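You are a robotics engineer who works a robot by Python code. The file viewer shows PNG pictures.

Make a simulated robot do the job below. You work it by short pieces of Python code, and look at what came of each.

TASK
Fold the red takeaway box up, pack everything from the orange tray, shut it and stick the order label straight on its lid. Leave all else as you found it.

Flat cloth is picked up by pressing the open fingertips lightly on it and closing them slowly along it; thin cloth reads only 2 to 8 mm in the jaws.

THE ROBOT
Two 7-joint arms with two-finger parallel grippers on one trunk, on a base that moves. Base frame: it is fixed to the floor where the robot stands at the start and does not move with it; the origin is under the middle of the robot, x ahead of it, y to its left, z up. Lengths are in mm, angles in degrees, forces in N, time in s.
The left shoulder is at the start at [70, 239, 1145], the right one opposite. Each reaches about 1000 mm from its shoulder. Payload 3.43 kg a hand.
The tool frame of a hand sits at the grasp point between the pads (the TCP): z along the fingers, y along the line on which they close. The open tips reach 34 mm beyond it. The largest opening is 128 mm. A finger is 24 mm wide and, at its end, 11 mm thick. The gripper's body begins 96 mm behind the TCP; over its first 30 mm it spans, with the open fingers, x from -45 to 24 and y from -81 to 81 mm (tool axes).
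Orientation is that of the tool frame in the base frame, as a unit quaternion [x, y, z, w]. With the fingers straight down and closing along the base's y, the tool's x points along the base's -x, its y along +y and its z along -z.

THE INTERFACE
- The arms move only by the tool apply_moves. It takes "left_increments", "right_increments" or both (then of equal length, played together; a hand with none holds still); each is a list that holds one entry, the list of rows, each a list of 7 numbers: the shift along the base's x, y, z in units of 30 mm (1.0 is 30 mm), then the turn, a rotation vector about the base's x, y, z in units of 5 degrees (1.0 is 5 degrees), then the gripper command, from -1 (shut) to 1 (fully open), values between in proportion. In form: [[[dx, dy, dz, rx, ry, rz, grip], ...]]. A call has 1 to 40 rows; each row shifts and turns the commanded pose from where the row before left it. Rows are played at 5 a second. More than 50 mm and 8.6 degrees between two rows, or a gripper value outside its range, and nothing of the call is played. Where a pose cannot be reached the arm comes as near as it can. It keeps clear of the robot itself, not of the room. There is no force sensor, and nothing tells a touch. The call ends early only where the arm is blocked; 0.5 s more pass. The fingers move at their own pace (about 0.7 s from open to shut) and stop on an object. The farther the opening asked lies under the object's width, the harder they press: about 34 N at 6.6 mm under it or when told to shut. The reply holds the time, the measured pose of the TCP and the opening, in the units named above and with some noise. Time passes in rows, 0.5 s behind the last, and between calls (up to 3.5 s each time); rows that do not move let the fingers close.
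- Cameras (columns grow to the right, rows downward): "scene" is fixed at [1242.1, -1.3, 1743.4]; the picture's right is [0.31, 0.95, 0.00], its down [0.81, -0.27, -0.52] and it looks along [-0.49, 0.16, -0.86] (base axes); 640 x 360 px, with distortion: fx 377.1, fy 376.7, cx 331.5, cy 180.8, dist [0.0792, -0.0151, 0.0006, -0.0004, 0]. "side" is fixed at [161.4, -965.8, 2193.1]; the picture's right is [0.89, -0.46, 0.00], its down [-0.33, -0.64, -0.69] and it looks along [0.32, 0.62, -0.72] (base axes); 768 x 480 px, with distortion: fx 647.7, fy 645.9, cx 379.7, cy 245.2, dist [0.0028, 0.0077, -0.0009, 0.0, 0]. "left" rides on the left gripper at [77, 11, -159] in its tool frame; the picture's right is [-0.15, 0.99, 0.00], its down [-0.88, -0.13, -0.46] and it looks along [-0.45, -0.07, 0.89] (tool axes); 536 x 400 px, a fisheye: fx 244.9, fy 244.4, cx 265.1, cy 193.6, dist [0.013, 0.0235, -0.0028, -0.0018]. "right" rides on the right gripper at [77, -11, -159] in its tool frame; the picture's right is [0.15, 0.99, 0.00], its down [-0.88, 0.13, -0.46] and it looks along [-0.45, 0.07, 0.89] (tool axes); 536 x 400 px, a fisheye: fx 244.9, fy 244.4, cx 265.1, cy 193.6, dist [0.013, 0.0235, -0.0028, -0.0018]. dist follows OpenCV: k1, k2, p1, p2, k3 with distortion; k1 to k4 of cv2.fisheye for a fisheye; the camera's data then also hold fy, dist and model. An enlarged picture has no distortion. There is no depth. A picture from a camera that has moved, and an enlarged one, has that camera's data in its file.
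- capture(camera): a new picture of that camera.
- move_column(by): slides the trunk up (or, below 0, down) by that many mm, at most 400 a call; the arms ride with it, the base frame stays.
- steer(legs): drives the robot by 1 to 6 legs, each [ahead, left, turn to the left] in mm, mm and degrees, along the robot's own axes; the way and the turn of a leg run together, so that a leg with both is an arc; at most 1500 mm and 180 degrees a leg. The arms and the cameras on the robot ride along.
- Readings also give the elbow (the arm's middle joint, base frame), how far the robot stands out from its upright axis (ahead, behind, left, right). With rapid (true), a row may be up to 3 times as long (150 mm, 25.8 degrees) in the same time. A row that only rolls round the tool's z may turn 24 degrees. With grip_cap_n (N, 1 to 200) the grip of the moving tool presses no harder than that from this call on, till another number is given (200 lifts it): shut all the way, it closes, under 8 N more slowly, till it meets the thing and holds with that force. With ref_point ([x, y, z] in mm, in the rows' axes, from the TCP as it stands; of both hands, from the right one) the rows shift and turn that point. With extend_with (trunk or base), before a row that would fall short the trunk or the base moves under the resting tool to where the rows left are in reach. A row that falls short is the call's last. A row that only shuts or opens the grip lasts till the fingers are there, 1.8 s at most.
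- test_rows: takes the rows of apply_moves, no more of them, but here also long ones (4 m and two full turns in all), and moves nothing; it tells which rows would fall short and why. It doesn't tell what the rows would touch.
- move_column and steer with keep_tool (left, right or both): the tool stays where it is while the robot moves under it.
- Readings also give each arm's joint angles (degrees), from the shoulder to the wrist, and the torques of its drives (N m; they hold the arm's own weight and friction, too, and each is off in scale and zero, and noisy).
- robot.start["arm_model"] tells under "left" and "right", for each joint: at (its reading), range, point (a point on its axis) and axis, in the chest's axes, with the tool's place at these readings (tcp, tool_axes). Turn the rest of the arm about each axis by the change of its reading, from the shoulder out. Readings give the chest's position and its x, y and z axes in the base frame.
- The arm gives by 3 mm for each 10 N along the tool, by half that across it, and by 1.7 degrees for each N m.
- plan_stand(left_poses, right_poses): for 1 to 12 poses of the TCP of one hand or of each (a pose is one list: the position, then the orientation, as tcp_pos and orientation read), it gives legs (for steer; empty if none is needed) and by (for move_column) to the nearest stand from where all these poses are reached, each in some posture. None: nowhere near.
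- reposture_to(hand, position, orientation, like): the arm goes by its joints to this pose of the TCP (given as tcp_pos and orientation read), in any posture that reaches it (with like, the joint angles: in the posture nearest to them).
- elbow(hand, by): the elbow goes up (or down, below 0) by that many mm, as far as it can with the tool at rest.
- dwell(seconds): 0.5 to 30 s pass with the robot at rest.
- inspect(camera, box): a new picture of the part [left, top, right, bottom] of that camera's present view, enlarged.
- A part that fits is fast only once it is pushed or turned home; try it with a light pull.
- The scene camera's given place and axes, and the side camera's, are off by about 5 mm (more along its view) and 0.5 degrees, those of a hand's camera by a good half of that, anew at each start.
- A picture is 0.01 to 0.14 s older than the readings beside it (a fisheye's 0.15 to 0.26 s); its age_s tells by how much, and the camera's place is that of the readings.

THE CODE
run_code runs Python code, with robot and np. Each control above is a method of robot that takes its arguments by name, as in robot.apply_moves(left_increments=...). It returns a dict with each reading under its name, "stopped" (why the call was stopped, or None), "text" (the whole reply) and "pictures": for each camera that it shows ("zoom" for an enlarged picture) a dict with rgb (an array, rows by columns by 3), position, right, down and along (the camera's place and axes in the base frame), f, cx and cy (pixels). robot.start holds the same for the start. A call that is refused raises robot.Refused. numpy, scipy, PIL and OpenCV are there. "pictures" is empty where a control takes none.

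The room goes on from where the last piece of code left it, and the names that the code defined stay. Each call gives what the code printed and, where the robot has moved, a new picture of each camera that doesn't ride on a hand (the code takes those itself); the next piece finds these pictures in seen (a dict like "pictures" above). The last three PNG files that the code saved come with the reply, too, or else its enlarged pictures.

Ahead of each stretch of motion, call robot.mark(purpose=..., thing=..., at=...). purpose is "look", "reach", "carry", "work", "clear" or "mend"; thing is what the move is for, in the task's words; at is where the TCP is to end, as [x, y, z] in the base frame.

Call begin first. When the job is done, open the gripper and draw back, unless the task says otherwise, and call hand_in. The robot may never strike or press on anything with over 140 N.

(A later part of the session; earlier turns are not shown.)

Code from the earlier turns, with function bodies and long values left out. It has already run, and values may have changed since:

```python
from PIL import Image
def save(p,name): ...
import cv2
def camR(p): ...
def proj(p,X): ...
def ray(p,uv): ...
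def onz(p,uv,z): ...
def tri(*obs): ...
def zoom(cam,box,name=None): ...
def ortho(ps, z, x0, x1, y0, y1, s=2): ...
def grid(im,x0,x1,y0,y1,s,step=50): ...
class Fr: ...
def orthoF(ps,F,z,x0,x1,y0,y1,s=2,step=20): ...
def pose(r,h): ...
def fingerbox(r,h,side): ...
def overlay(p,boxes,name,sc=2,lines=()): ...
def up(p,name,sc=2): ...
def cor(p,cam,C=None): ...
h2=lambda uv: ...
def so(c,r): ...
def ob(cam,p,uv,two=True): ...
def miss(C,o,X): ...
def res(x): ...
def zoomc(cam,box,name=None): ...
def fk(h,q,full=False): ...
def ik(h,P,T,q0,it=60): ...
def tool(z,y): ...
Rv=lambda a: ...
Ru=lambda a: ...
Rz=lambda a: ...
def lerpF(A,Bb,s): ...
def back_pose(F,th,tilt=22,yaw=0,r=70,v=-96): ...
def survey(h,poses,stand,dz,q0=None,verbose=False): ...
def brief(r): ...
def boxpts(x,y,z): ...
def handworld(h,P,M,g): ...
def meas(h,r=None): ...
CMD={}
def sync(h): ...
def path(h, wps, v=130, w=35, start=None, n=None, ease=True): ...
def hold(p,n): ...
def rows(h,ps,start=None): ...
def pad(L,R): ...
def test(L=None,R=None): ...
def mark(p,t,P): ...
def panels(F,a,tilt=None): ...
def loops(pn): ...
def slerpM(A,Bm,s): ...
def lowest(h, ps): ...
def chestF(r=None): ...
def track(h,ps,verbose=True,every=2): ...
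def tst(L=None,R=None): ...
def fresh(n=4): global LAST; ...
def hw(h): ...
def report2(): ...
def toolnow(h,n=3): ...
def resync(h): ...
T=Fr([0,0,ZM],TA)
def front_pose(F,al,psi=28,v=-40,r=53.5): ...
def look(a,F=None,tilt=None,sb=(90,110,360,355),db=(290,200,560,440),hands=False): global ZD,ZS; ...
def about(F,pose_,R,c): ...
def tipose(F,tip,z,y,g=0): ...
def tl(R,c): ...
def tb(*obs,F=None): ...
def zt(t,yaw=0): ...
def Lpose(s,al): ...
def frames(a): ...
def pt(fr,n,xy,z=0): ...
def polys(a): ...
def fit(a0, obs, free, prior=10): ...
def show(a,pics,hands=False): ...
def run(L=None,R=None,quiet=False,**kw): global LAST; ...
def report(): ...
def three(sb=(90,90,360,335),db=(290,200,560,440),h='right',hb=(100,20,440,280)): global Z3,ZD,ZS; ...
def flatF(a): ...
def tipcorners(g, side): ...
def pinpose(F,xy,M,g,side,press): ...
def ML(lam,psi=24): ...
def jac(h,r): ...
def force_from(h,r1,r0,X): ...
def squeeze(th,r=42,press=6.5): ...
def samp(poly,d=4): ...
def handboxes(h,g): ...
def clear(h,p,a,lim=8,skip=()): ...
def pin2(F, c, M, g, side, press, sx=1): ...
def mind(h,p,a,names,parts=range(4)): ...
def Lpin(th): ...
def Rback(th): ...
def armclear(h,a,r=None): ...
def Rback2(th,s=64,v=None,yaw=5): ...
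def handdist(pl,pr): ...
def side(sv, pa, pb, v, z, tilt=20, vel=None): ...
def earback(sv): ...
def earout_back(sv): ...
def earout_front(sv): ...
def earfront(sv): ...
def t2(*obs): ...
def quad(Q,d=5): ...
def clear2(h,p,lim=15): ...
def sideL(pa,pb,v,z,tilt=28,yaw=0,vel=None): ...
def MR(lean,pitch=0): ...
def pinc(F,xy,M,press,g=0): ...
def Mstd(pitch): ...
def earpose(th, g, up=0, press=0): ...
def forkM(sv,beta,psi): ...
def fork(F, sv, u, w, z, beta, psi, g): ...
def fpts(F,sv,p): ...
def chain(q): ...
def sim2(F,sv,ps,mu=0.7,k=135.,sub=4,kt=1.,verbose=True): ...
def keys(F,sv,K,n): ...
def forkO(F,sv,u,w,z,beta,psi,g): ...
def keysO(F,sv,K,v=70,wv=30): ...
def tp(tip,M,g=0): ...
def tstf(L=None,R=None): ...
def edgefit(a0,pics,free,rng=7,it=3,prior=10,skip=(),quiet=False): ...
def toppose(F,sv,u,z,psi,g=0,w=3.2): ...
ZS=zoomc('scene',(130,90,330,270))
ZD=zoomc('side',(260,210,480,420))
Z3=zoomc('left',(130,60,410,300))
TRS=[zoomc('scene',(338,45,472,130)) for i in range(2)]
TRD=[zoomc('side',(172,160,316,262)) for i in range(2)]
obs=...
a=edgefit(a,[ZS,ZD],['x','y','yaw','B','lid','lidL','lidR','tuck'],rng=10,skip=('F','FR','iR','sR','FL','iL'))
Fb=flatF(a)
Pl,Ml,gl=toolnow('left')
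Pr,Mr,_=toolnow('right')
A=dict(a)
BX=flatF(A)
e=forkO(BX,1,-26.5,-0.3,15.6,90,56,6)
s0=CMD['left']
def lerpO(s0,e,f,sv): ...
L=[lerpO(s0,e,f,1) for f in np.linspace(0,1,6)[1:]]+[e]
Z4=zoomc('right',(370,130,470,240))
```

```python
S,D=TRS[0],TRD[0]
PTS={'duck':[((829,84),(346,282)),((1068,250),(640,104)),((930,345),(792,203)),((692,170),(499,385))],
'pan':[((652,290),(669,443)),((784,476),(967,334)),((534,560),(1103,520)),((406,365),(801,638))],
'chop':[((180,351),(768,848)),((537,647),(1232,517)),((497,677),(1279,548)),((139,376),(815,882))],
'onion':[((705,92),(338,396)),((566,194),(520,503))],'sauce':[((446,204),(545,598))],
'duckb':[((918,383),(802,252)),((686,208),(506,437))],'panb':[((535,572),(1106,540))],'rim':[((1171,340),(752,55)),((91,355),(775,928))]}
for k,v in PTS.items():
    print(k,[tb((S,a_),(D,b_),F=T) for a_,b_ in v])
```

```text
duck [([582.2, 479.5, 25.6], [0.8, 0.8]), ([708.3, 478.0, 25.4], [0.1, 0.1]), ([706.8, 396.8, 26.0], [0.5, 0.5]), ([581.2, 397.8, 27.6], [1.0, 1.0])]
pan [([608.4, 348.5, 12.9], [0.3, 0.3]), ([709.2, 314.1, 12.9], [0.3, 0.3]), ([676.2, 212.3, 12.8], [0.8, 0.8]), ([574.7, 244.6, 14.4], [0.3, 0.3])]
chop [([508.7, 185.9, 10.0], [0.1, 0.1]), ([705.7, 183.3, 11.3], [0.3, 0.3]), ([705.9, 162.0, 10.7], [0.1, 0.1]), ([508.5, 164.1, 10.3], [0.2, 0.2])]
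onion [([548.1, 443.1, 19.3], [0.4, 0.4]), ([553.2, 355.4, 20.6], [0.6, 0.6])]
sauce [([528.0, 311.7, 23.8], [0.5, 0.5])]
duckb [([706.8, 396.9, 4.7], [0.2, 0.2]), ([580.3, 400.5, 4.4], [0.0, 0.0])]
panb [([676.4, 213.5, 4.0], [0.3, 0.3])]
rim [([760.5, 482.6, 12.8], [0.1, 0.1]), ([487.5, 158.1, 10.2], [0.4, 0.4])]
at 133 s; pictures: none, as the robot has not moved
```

```python
IT={'duck':dict(c=(644.5,438),yaw=-0.6,L=130,W=84,top=26.3),'pan':dict(c=(642.1,279.9),yaw=-18.3,L=110,W=110,top=13.4),'chop':dict(c=(607.2,173.8),yaw=-0.7,L=200,W=24,top=10.6),'onion':dict(c=(526.8,398),yaw=3.3,L=48,W=90,top=20),'sauce':dict(c=(528,311.7),yaw=0,L=52,W=52,top=24)}
A=dict(A,sL=75,iL=105,oL=90,y=A['y']-1); BX=flatF(A); A2=dict(A,x=560,y=-240,yaw=0); B2=flatF(A2)
def carryF(F0,F1,p): return (F1.w(F0.l(p[0])),F1.R@F0.R.T@p[1])+tuple(p[2:])
P,M,g=CMD['left']; s0=(P+[0,-1.5,1.5],M,6); e=carryF(BX,B2,s0)
L=[CMD['left'],s0]+path('left',[e],v=75,start=s0)
Pr,Mr,_=CMD['right']; Mp=B2.R@tool([0,0,-1],[-1,0,0])
park=(B2.w([25,-215,265])-34*Mp[:,2],Mp,30)
R=path('right',[(Pr+[0,0,35],Mr,0,90),(Pr+BX.R@[15,-12,110],slerpM(Mr,Mp,.4),15),park],v=170,w=42)
n=max(len(L),len(R)); L,R,_=pad(L,R)
print(n,tstf(L,R)); 
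for i in range(n):
    f=np.linalg.norm(L[i][0]-s0[0])/np.linalg.norm(e[0]-s0[0]) if i>1 else 0; ai={k:A[k]*(1-f)+A2[k]*f for k in A}
    print(i,round(f,2),clear('right',R[i],ai,20),end=' | ')
mark('carry','red box, fully onto the table',e[0])
run(L,R,quiet=True)
A=A2; BX=B2
P,M,g=CMD['left']
L=[(P+[0,0,-5],M,6),(P+[0,0,-9],M,6),(P+[0,0,-9],M,9.2),(P+[0,0,-9],M,12.5),(P+[0,0,-9],M,16)]
mark('work','left inner wall of the red box',L[-1][0])
run(L=L)
robot.capture(camera='left')
three((150,80,330,260),(280,200,440,380),'left',(190,110,340,260))
Z4=zoomc('side',(325,280,385,330)); Image.fromarray(np.clip(cv2.resize(Z4['rgb'],None,fx=2,fy=2,interpolation=cv2.INTER_CUBIC)*1.5,0,255).astype(np.uint8)).save('g1.png')
```

```text
15 right hand would fall short: row 13, 14, 15 (row 13: joint 7 at its end (1 is at the shoulder); short by 14.0 mm and 8.0 degrees; another posture of the arm reaches the last pose; with extend_with the robot looks for a place from which the rows are in reach)
0 0 tip+/BR 12, tip-/BR 11, tip+/oR 6, tip-/oR -0, tip+/sR -0, tip-/sR -1, tip+/iR -0, tip-/iR -1 | 1 0 tip+/oR 18, tip-/oR 16, tip+/sR 16, tip-/sR 16, tip+/iR 16, tip-/iR 16 | 2 0.08  | 3 0.25  | 4 0.42  | 5 0.58  | 6 0.75  | 7 0.92  | 8 1.0  | 9 1.0  | 10 1.0  | 11 1.0  | 12 1.0  | 13 1.0  | 14 1.0  | STOP None time_s: 135.8
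left_tcp_pos: [532.4, 86.3, 873.7]
left_orientation: [-0.186, 0.938, 0.057, 0.287]
left_finger_gap: 8.8
left_joint angles: [64.9, 49.6, -105.2, 125.9, 19.6, -73.1, 94.5]
left_joint torques: [19.81, 4.53, 6.63, 3.76, -0.5, -0.11, 0.21]
left_elbow: [231.4, 300.6, 1182.6]
right_tcp_pos: [689.0, -212.3, 1096.2]
right_orientation: [0.727, -0.685, -0.006, -0.042]
right_finger_gap: 26.8
right_joint angles: [92.4, 31.8, -90.9, 111.0, -91.7, 86.2, -171.8]
right_joint torques: [26.19, -1.34, 13.24, -0.59, 0.03, 0.19, -0.02]
right_elbow: [707.8, -568.0, 1337.4]
right hand out of reach, approached as far as the arm can: row 13 (row 13: joint 7 at its end (1 is at the shoulder); short by 13.0 mm and 8.0 degrees)
left joints allow a turn about the tool's z of: [300.0, -180.0]
right joints allow a turn about the tool's z of: [340.0, 0.0]
trunk travel left (down, up): [-799.0, 141.0]
robot x, y, heading: [121.3, -331.2, 22.5]
stands out: [631.0, 299.0, 622.0, 503.0]
chest position: [129.5, -330.4, 1319.5]
chest axes: [[0.9248, 0.3804, -0.004], [-0.3804, 0.9248, -0.0006], [0.0035, 0.0021, 1.0]]
left box [-11.3 196.4  51.3] err [ 2.2 -0.   0.7] rot [ 0.  -0.   0.3] gap 8.8 q [65, 50, -105, 126, 20, -73, 94] tq [19.81, 4.53, 6.63, 3.76, -0.5, -0.11, 0.21]
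right box [  56.8 -133.9  273.8] err [-26.2  -3.6 -25.2] rot [  3.6  -3.3 -18.7] gap 26.8 q [92, 32, -91, 111, -92, 86, -172] tq [26.19, -1.34, 13.24, -0.59, 0.03, 0.19, -0.02]
Traceback (most recent call last):
  File "code94", line 15, in <module>
    run(L,R,quiet=True)
    ~~~^^^^^^^^^^^^^^^^
  File "code34", line 15, in run
    print('STOP',LAST['stopped'],LAST['text']); report(); raise RuntimeError('stopped')
                                                          ^^^^^^^^^^^^^^^^^^^^^^^^^^^^^
RuntimeError: stopped
at 136 s; pictures: scene, side
```

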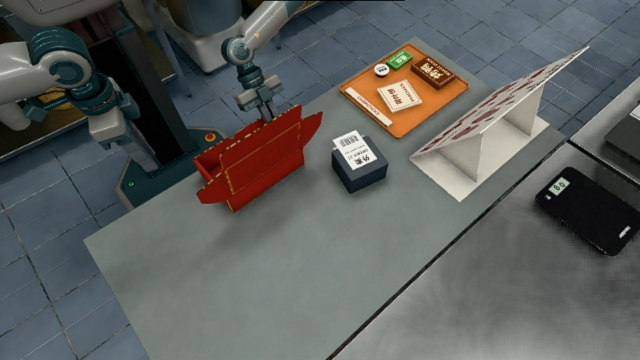

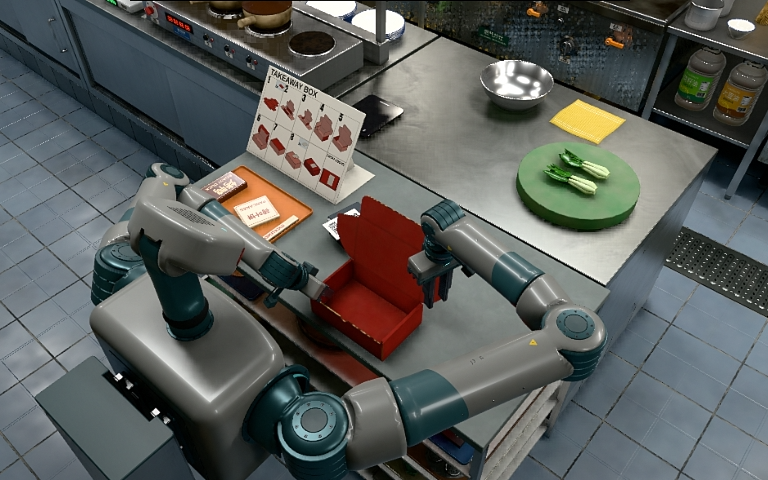

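```python
resync('right'); CMD['right']=CMD['right'][:2]+(26.8,)
def go(L=None,R=None,**kw):
    t=tstf(L,R)
    if not t.startswith('every row'): raise RuntimeError('not run: '+t)
    run(L,R,**kw)
ZS=zoomc('scene',(150,80,330,260)); ZD=zoomc('side',(280,190,450,380))
a=edgefit(dict(A2,x=561),[ZS,ZD],['x','y','yaw','B','lid','lidL','lidR','tuck'],rng=10,skip=('F','FR','iR','sR','FL','iL'))
A=a; BX=flatF(A); Pl,Ml,_=toolnow('left'); print('L tip',BX.l(Pl+Ml@[11,0,33]),BX.l(CMD['left'][0]+CMD['left'][1]@[11,0,33]))
P,M,g=CMD['left']
L=[(P+[0,0,-5],M,6),(P+[0,0,-8.5],M,6),(P+[0,0,-8.5],M,9.2),(P+[0,0,-8.5],M,12.5),(P+[0,0,-8.5],M,16)]
mark('work','left inner wall of the red box',L[-1][0])
go(L=L)
robot.capture(camera='left')
three((150,80,330,260),(280,200,440,380),'left',(190,110,340,260))
Z4=zoomc('side',(315,270,385,325)); Image.fromarray(np.clip(cv2.resize(Z4['rgb'],None,fx=2,fy=2,interpolation=cv2.INTER_CUBIC)*1.5,0,255).astype(np.uint8)).save('g1.png')
```

```text
{'x': 562.0, 'y': -240.1, 'yaw': 0.7, 'B': 89.1, 'lid': -8.4, 'lidL': 0.2, 'lidR': 0.4, 'tuck': -0.6} n 427 median miss 0.55
L tip [-25.1 121.1  17.8] [-27.6 120.5  17.1]
t 137.2
left box [-33.3 119.3  41.2] err [ 3.6 -1.4 -0.9] rot [-0.   0.1  0.6] gap 15.9 q [64, 49, -105, 125, 19, -73, 95] tq [20.58, 4.78, 6.58, 4.24, -0.51, -0.07, 0.09]
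right box [  -5.  -216.4  273.5] err [ 1.  -0.8 -1.1] rot [-0.2 -0.3 -0.2] gap 26.8 q [92, 32, -91, 111, -92, 86, -172] tq [25.16, -0.15, 12.99, -0.08, -0.12, 0.16, 0.09]
at 137 s; pictures: scene, side, g2.png, g3.png, g1.png
```

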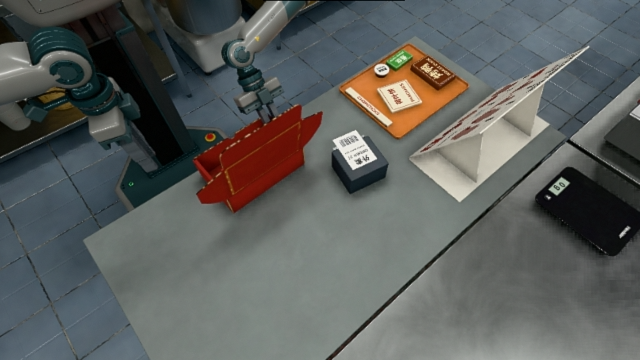

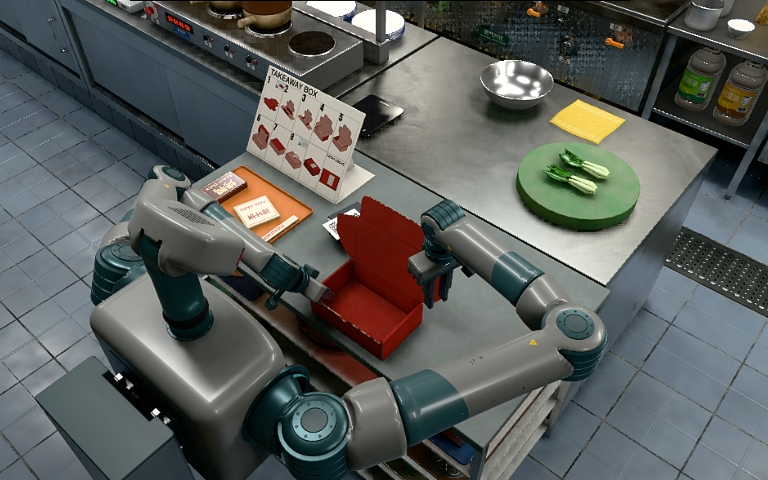

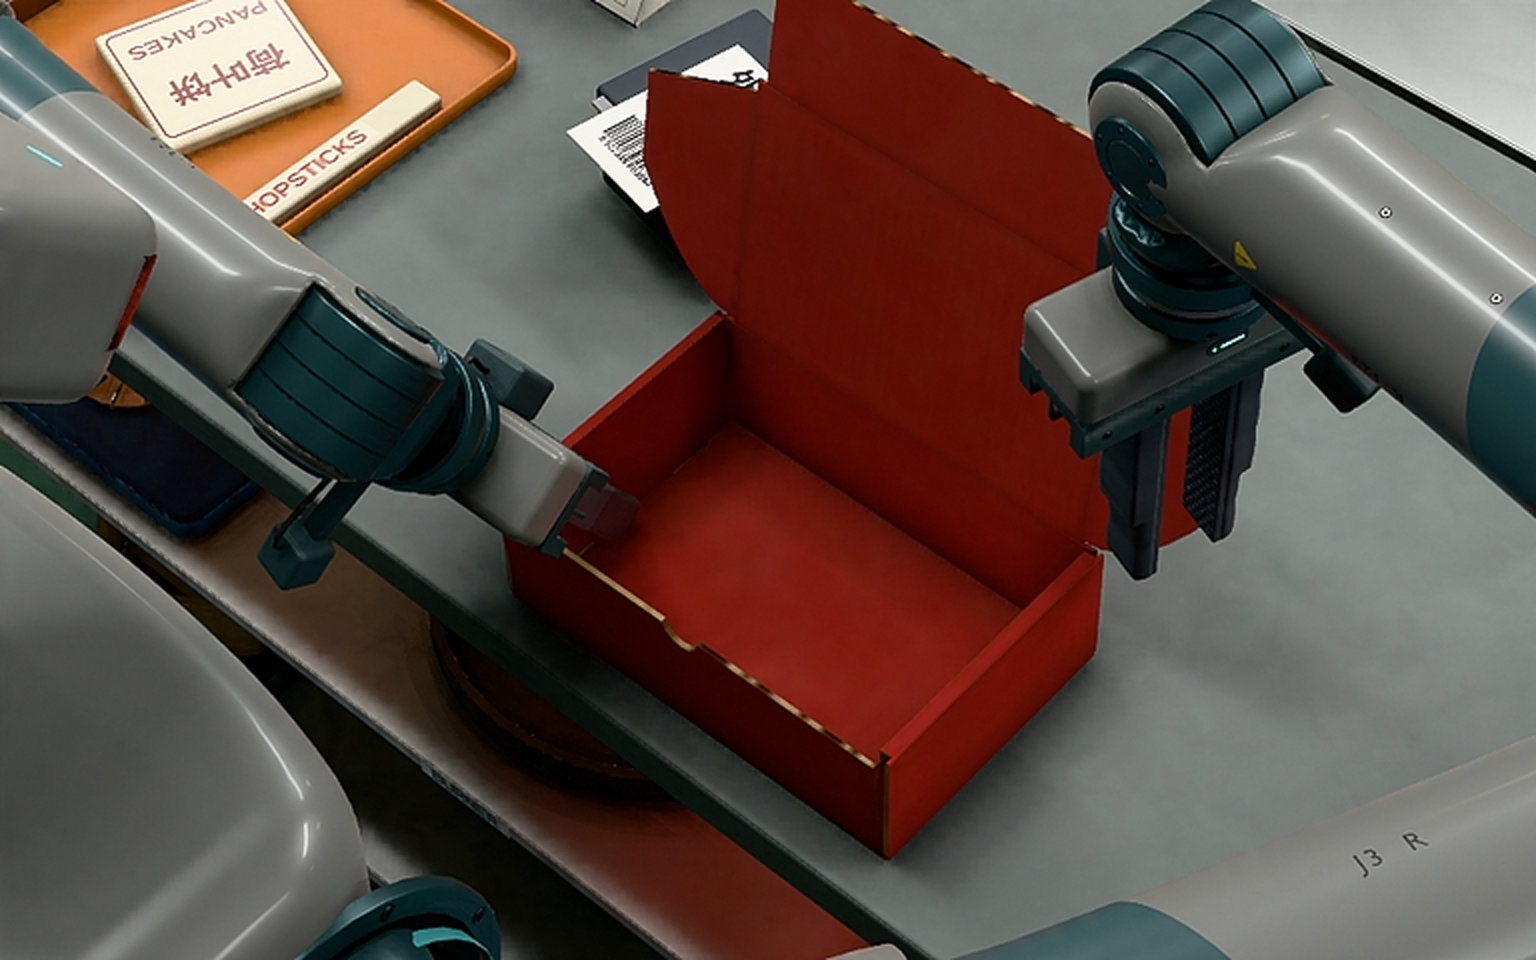

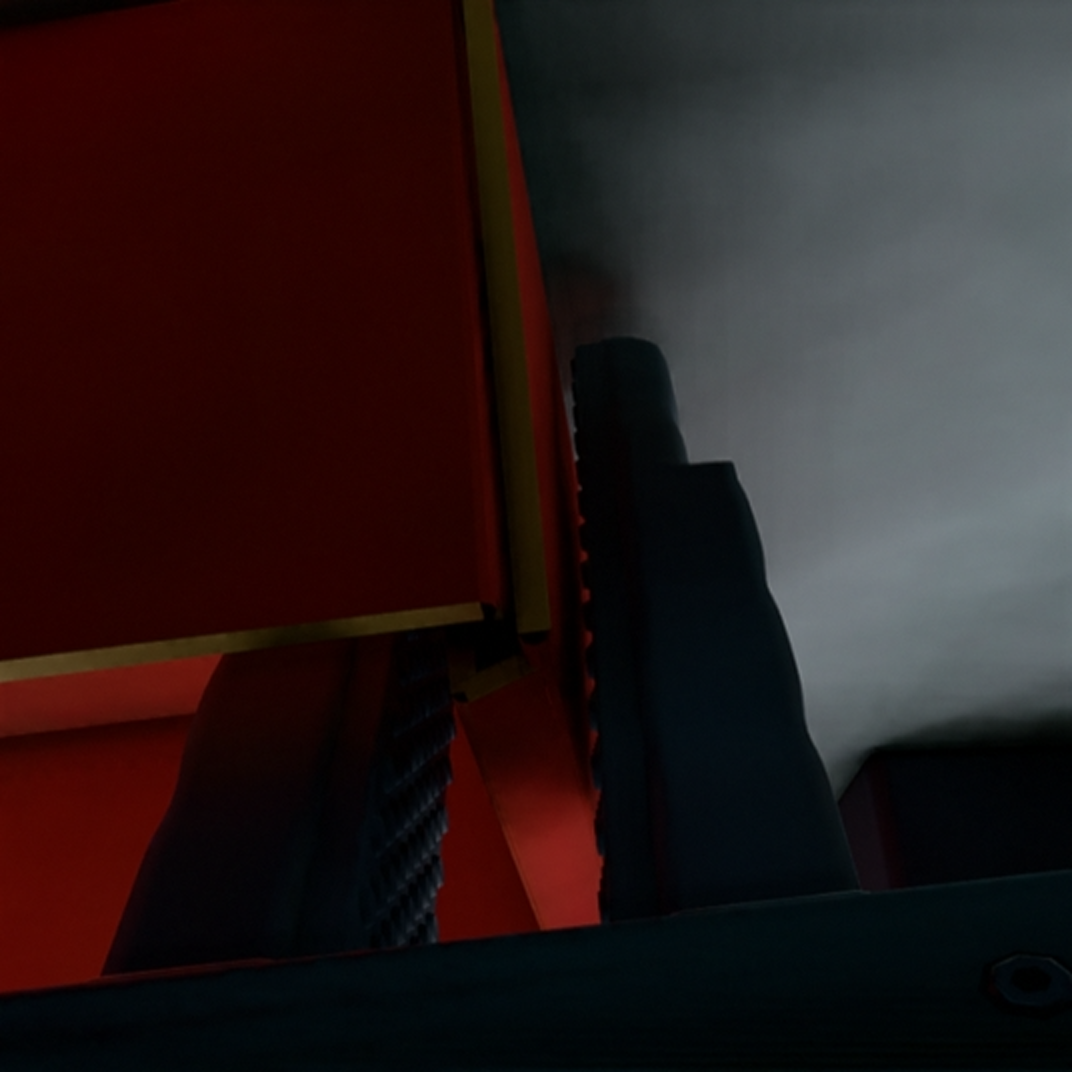

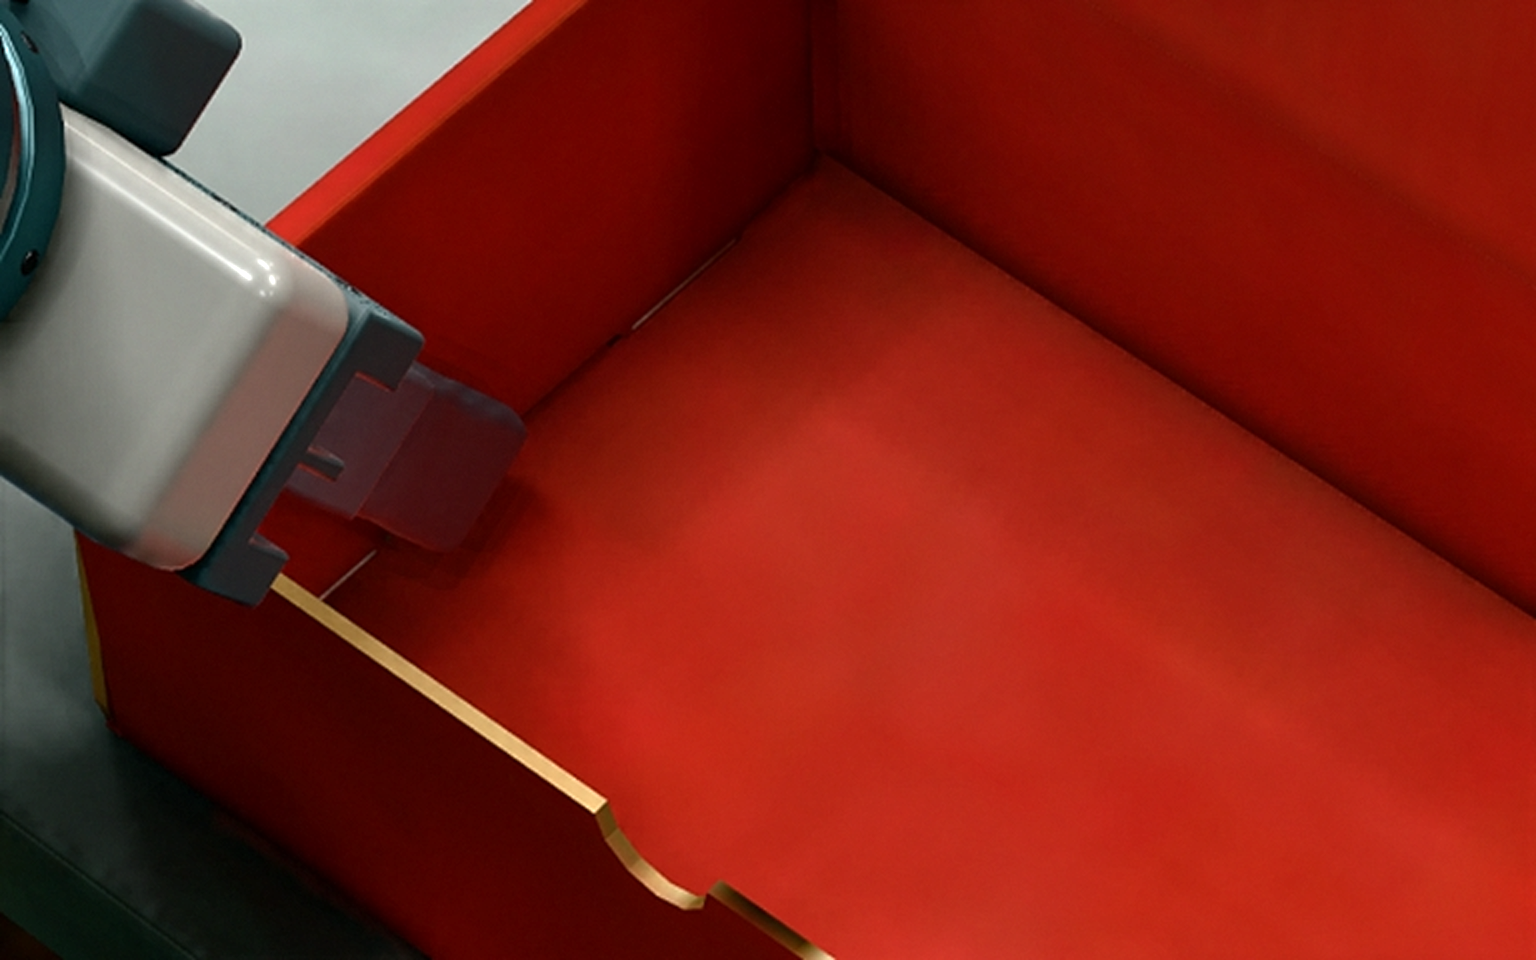

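```python
resync('left'); CMD['left']=CMD['left'][:2]+(16,)
Pl,Ml,_=CMD['left']; print(BX.l(Pl+Ml@[11,0,33]))
s0=(Pl+[0,0,2],Ml,28)
LP=[s0]+path('left',[toppose(BX,1,-20,30,59,29),toppose(BX,1,-8,70,66,29),toppose(BX,1,-1,91,70,29)],v=130,ease=False,start=s0)
LP+=[toppose(BX,1,1,93,72,0,w=2.6),toppose(BX,1,2.5,89,73,0,w=2.6)]+[toppose(BX,1,3,z,73,w=2.6) for z in(83,78,74,71.5)]
print([clear('left',p,A,4) for p in LP[:-3]])
mark('work','top of the left side wall of the red box',LP[-1][0])
go(L=LP)
robot.capture(camera='left')
three((150,80,330,260),(280,200,440,380),'left',(40,60,400,280))
Z4=zoomc('side',(315,270,385,325)); Image.fromarray(np.clip(cv2.resize(Z4['rgb'],None,fx=2,fy=2,interpolation=cv2.INTER_CUBIC)*1.5,0,255).astype(np.uint8)).save('g1.png')
```

```text
[-25.3 119.    9.3]
['', '', '', '', '', '', '', 'tip+/oL 3, tip-/oL 3, tip+/sL 2, tip-/sL 1, tip+/iL 3, tip-/iL 1']
t 139.8
left box [  3.5 120.7 115.1] err [-0.3  0.1  8.8] rot [-0.  -0.2 -0.3] gap 0.0 q [79, 48, -101, 117, 56, -72, 77] tq [12.78, 0.23, 0.9, -0.79, 0.21, 0.72, 0.11]
right box [  -6.6 -216.7  274. ] err [-0.7 -1.1 -0.6] rot [-0.1 -0.2  0. ] gap 26.8 q [92, 32, -91, 111, -92, 86, -172] tq [25.36, -1.39, 12.73, -0.65, -0.03, 0.15, -0.02]
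at 140 s; pictures: scene, side, g2.png, g3.png, g1.png
```

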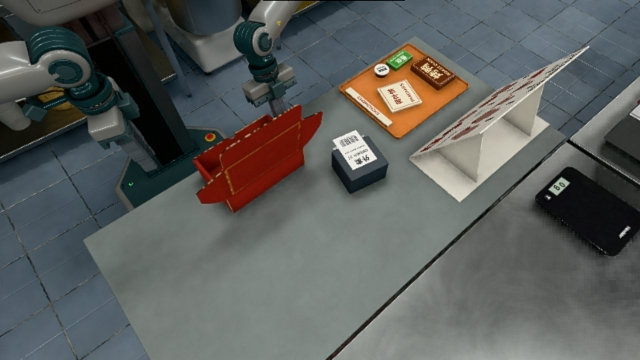

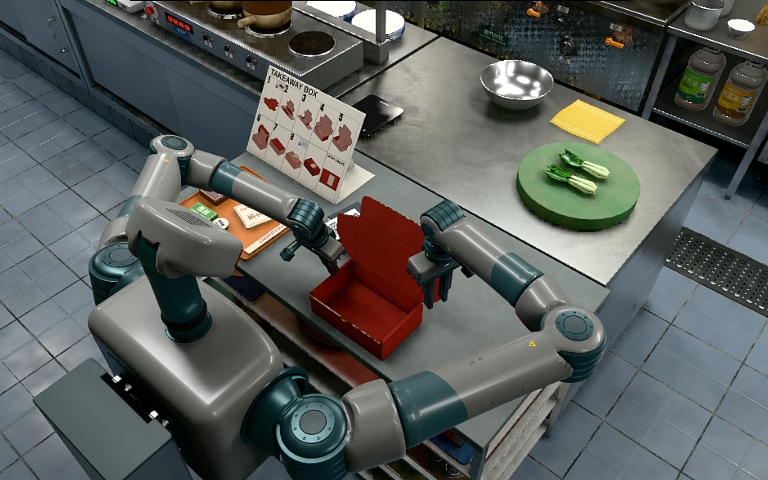

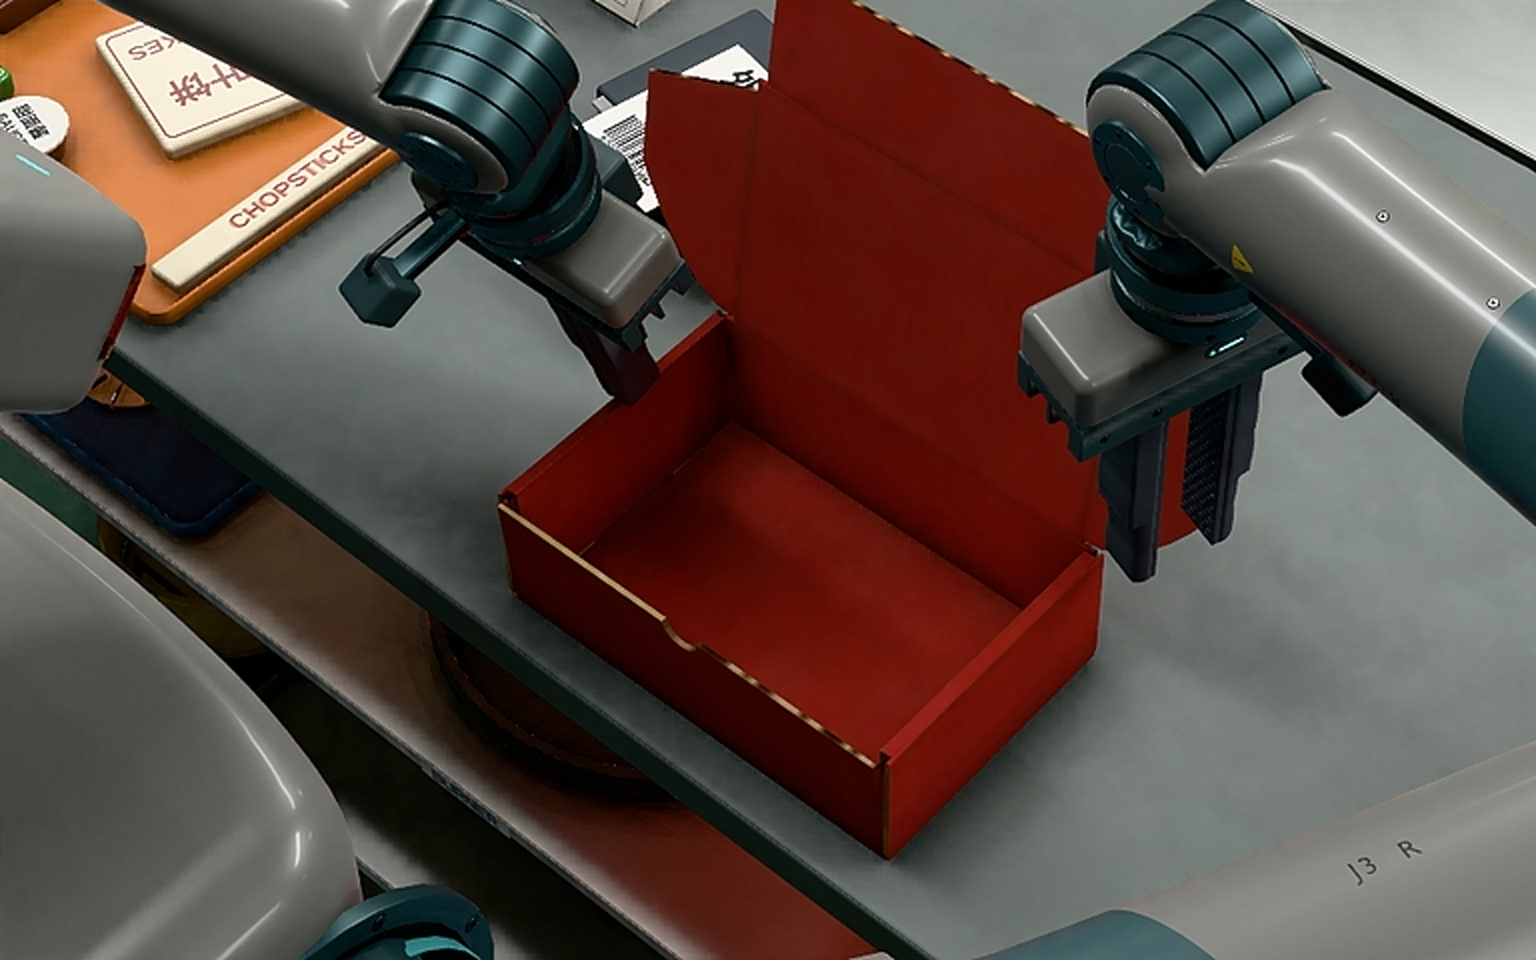

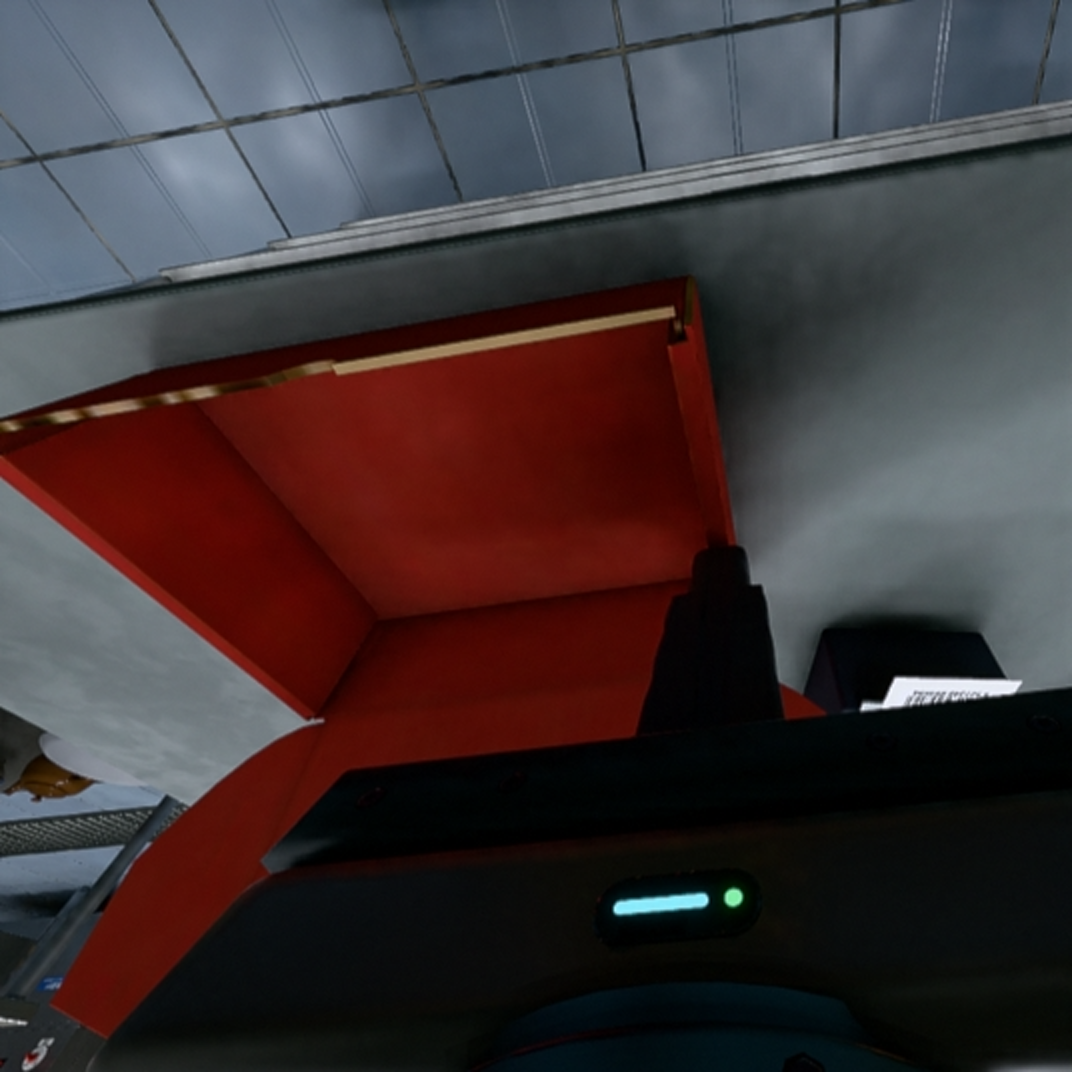

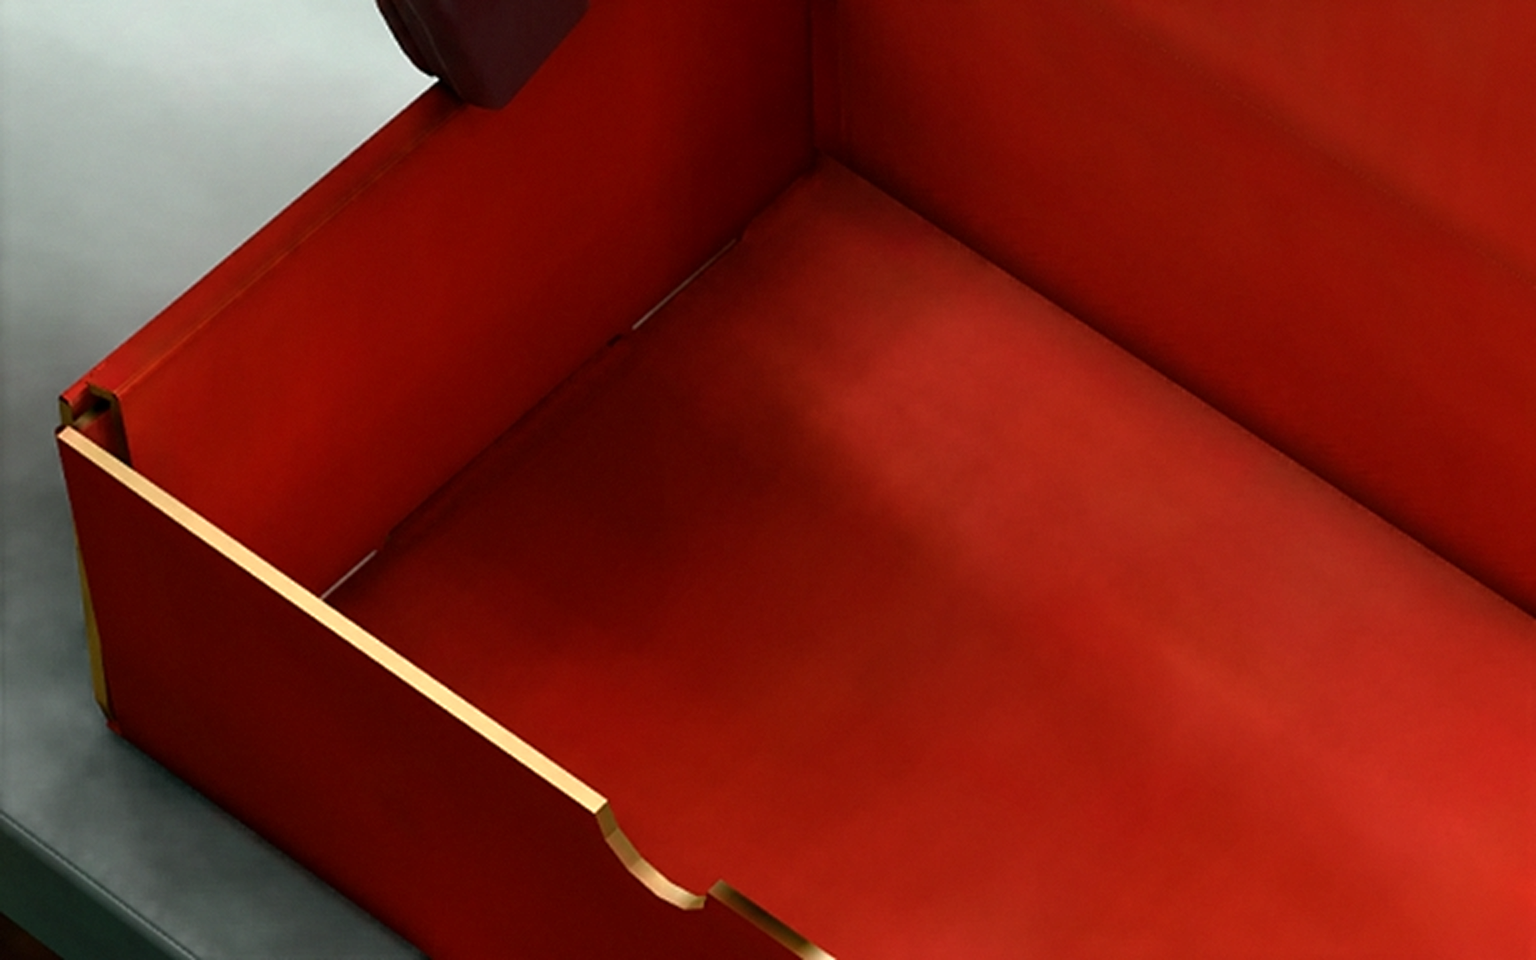

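```python
def zat(cam,X,half,gain=1.5,name=None):
    p=robot.capture(camera=cam)['pictures'][cam]
    if cam in('scene','side'): p=cor(p,cam)
    c=proj(p,np.array(X,float))[0]; H,W=p['rgb'].shape[:2]; hx=half; hy=half*(H/W if cam in('scene','side') else 1)
    b=[int(max(0,c[0]-hx)),int(max(0,c[1]-hy)),int(min(W,c[0]+hx)),int(min(H,c[1]+hy))]
    Z=zoomc(cam,b)
    if name: Image.fromarray(np.clip(cv2.resize(Z['rgb'],None,fx=2,fy=2,interpolation=cv2.INTER_CUBIC).astype(float)*gain,0,255).astype(np.uint8)).save(name)
    return Z
Za=zat('left',BX.w([0,-116,2]),38,1.8,'g1.png')
Zb=zat('left',BX.w([-76,120,78]),20,1.8,'g2.png')
Zc=zat('side',BX.w([-76,-120,78]),20,1.5,'g3.png')
p=robot.capture(camera='right')['pictures']['right']; print(proj(p,BX.w([0,116,2])),proj(p,BX.w([0,-116,2])))
Pl,Ml,_=toolnow('left'); print(BX.l(Pl+Ml@[11,0,33]))
```

```text
[[296.6 253.5]] [[281.5 165.3]]
[  2.8 121.2  81.4]
at 140 s; pictures: g1.png, g2.png, g3.png
```

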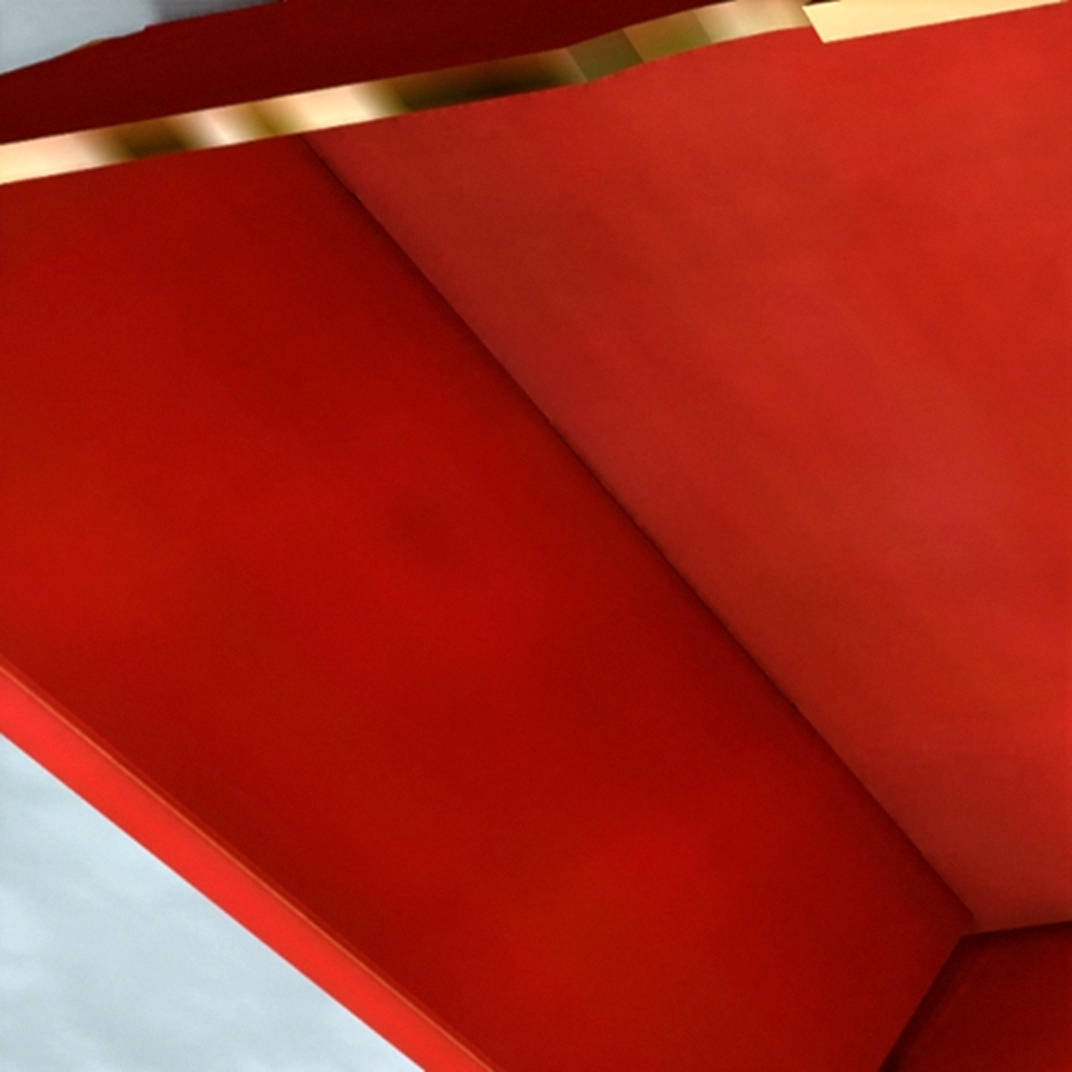

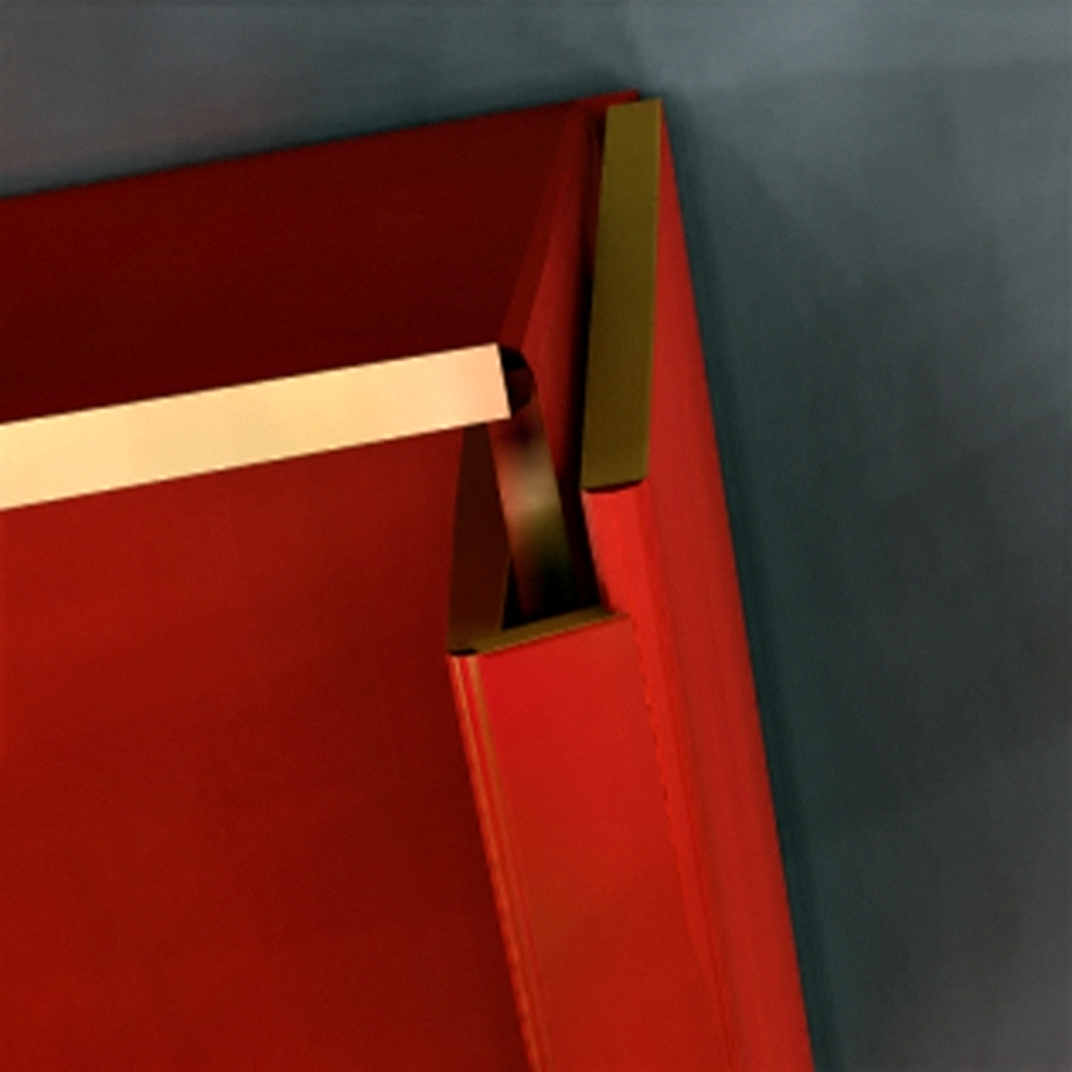

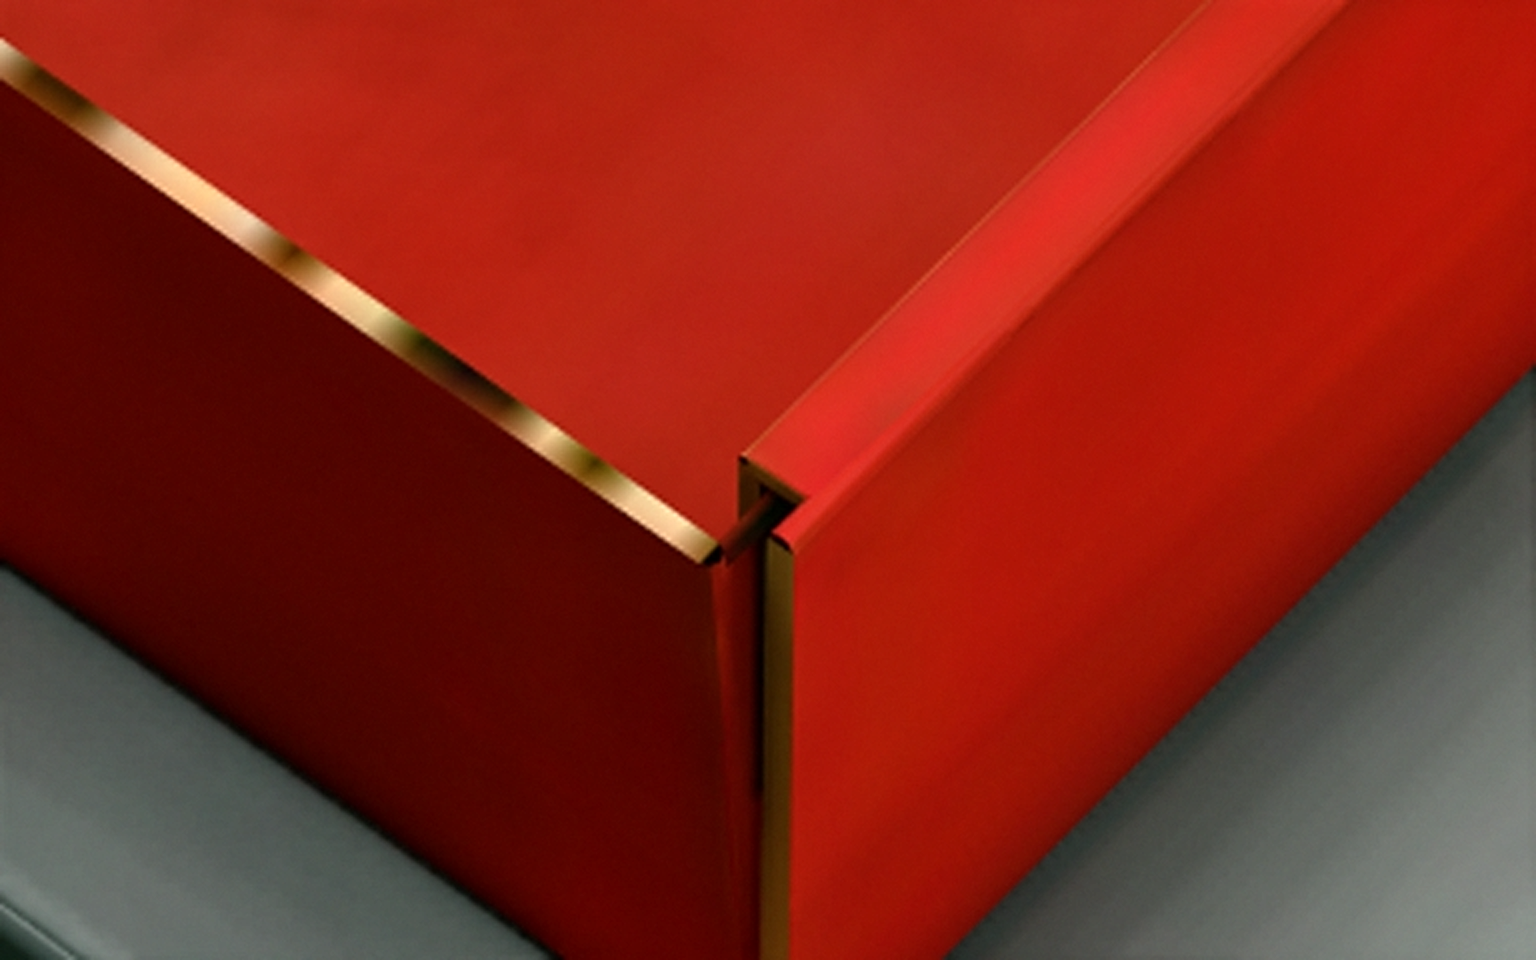

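```python
P,M,g=CMD['left']; d=BX.R@[0,-1.0,0]
L=[(P+d*.5+[0,0,-3],M,0),(P+d+[0,0,-5.5],M,0)]
mark('work','top of the left side wall of the red box',L[-1][0])
go(L=L)
Za=zat('side',BX.w([0,116,30]),36,1.5,'g1.png')
Zb=zat('left',BX.w([-76,120,78]),20,1.8,'g2.png')
Pl,Ml,_=toolnow('left'); print(BX.l(Pl+Ml@[11,0,33]))
```

```text
t 140.3
left box [  3.4 120.2 115. ] err [-0.4  0.6 14.2] rot [ 0.  -0.5 -0.2] gap 0.0 q [79, 47, -101, 117, 56, -72, 78] tq [7.97, -1.34, -0.88, -1.07, 0.58, 1.02, 0.23]
right box [  -7.1 -216.7  274.5] err [-1.2 -1.1 -0.1] rot [-0.1 -0.2  0. ] gap 26.8 q [92, 32, -91, 111, -92, 86, -172] tq [25.32, -0.95, 13.0, -0.51, -0.12, 0.12, 0.01]
[  2.4 120.   82. ]
at 140 s; pictures: scene, side, g1.png, g2.png
```

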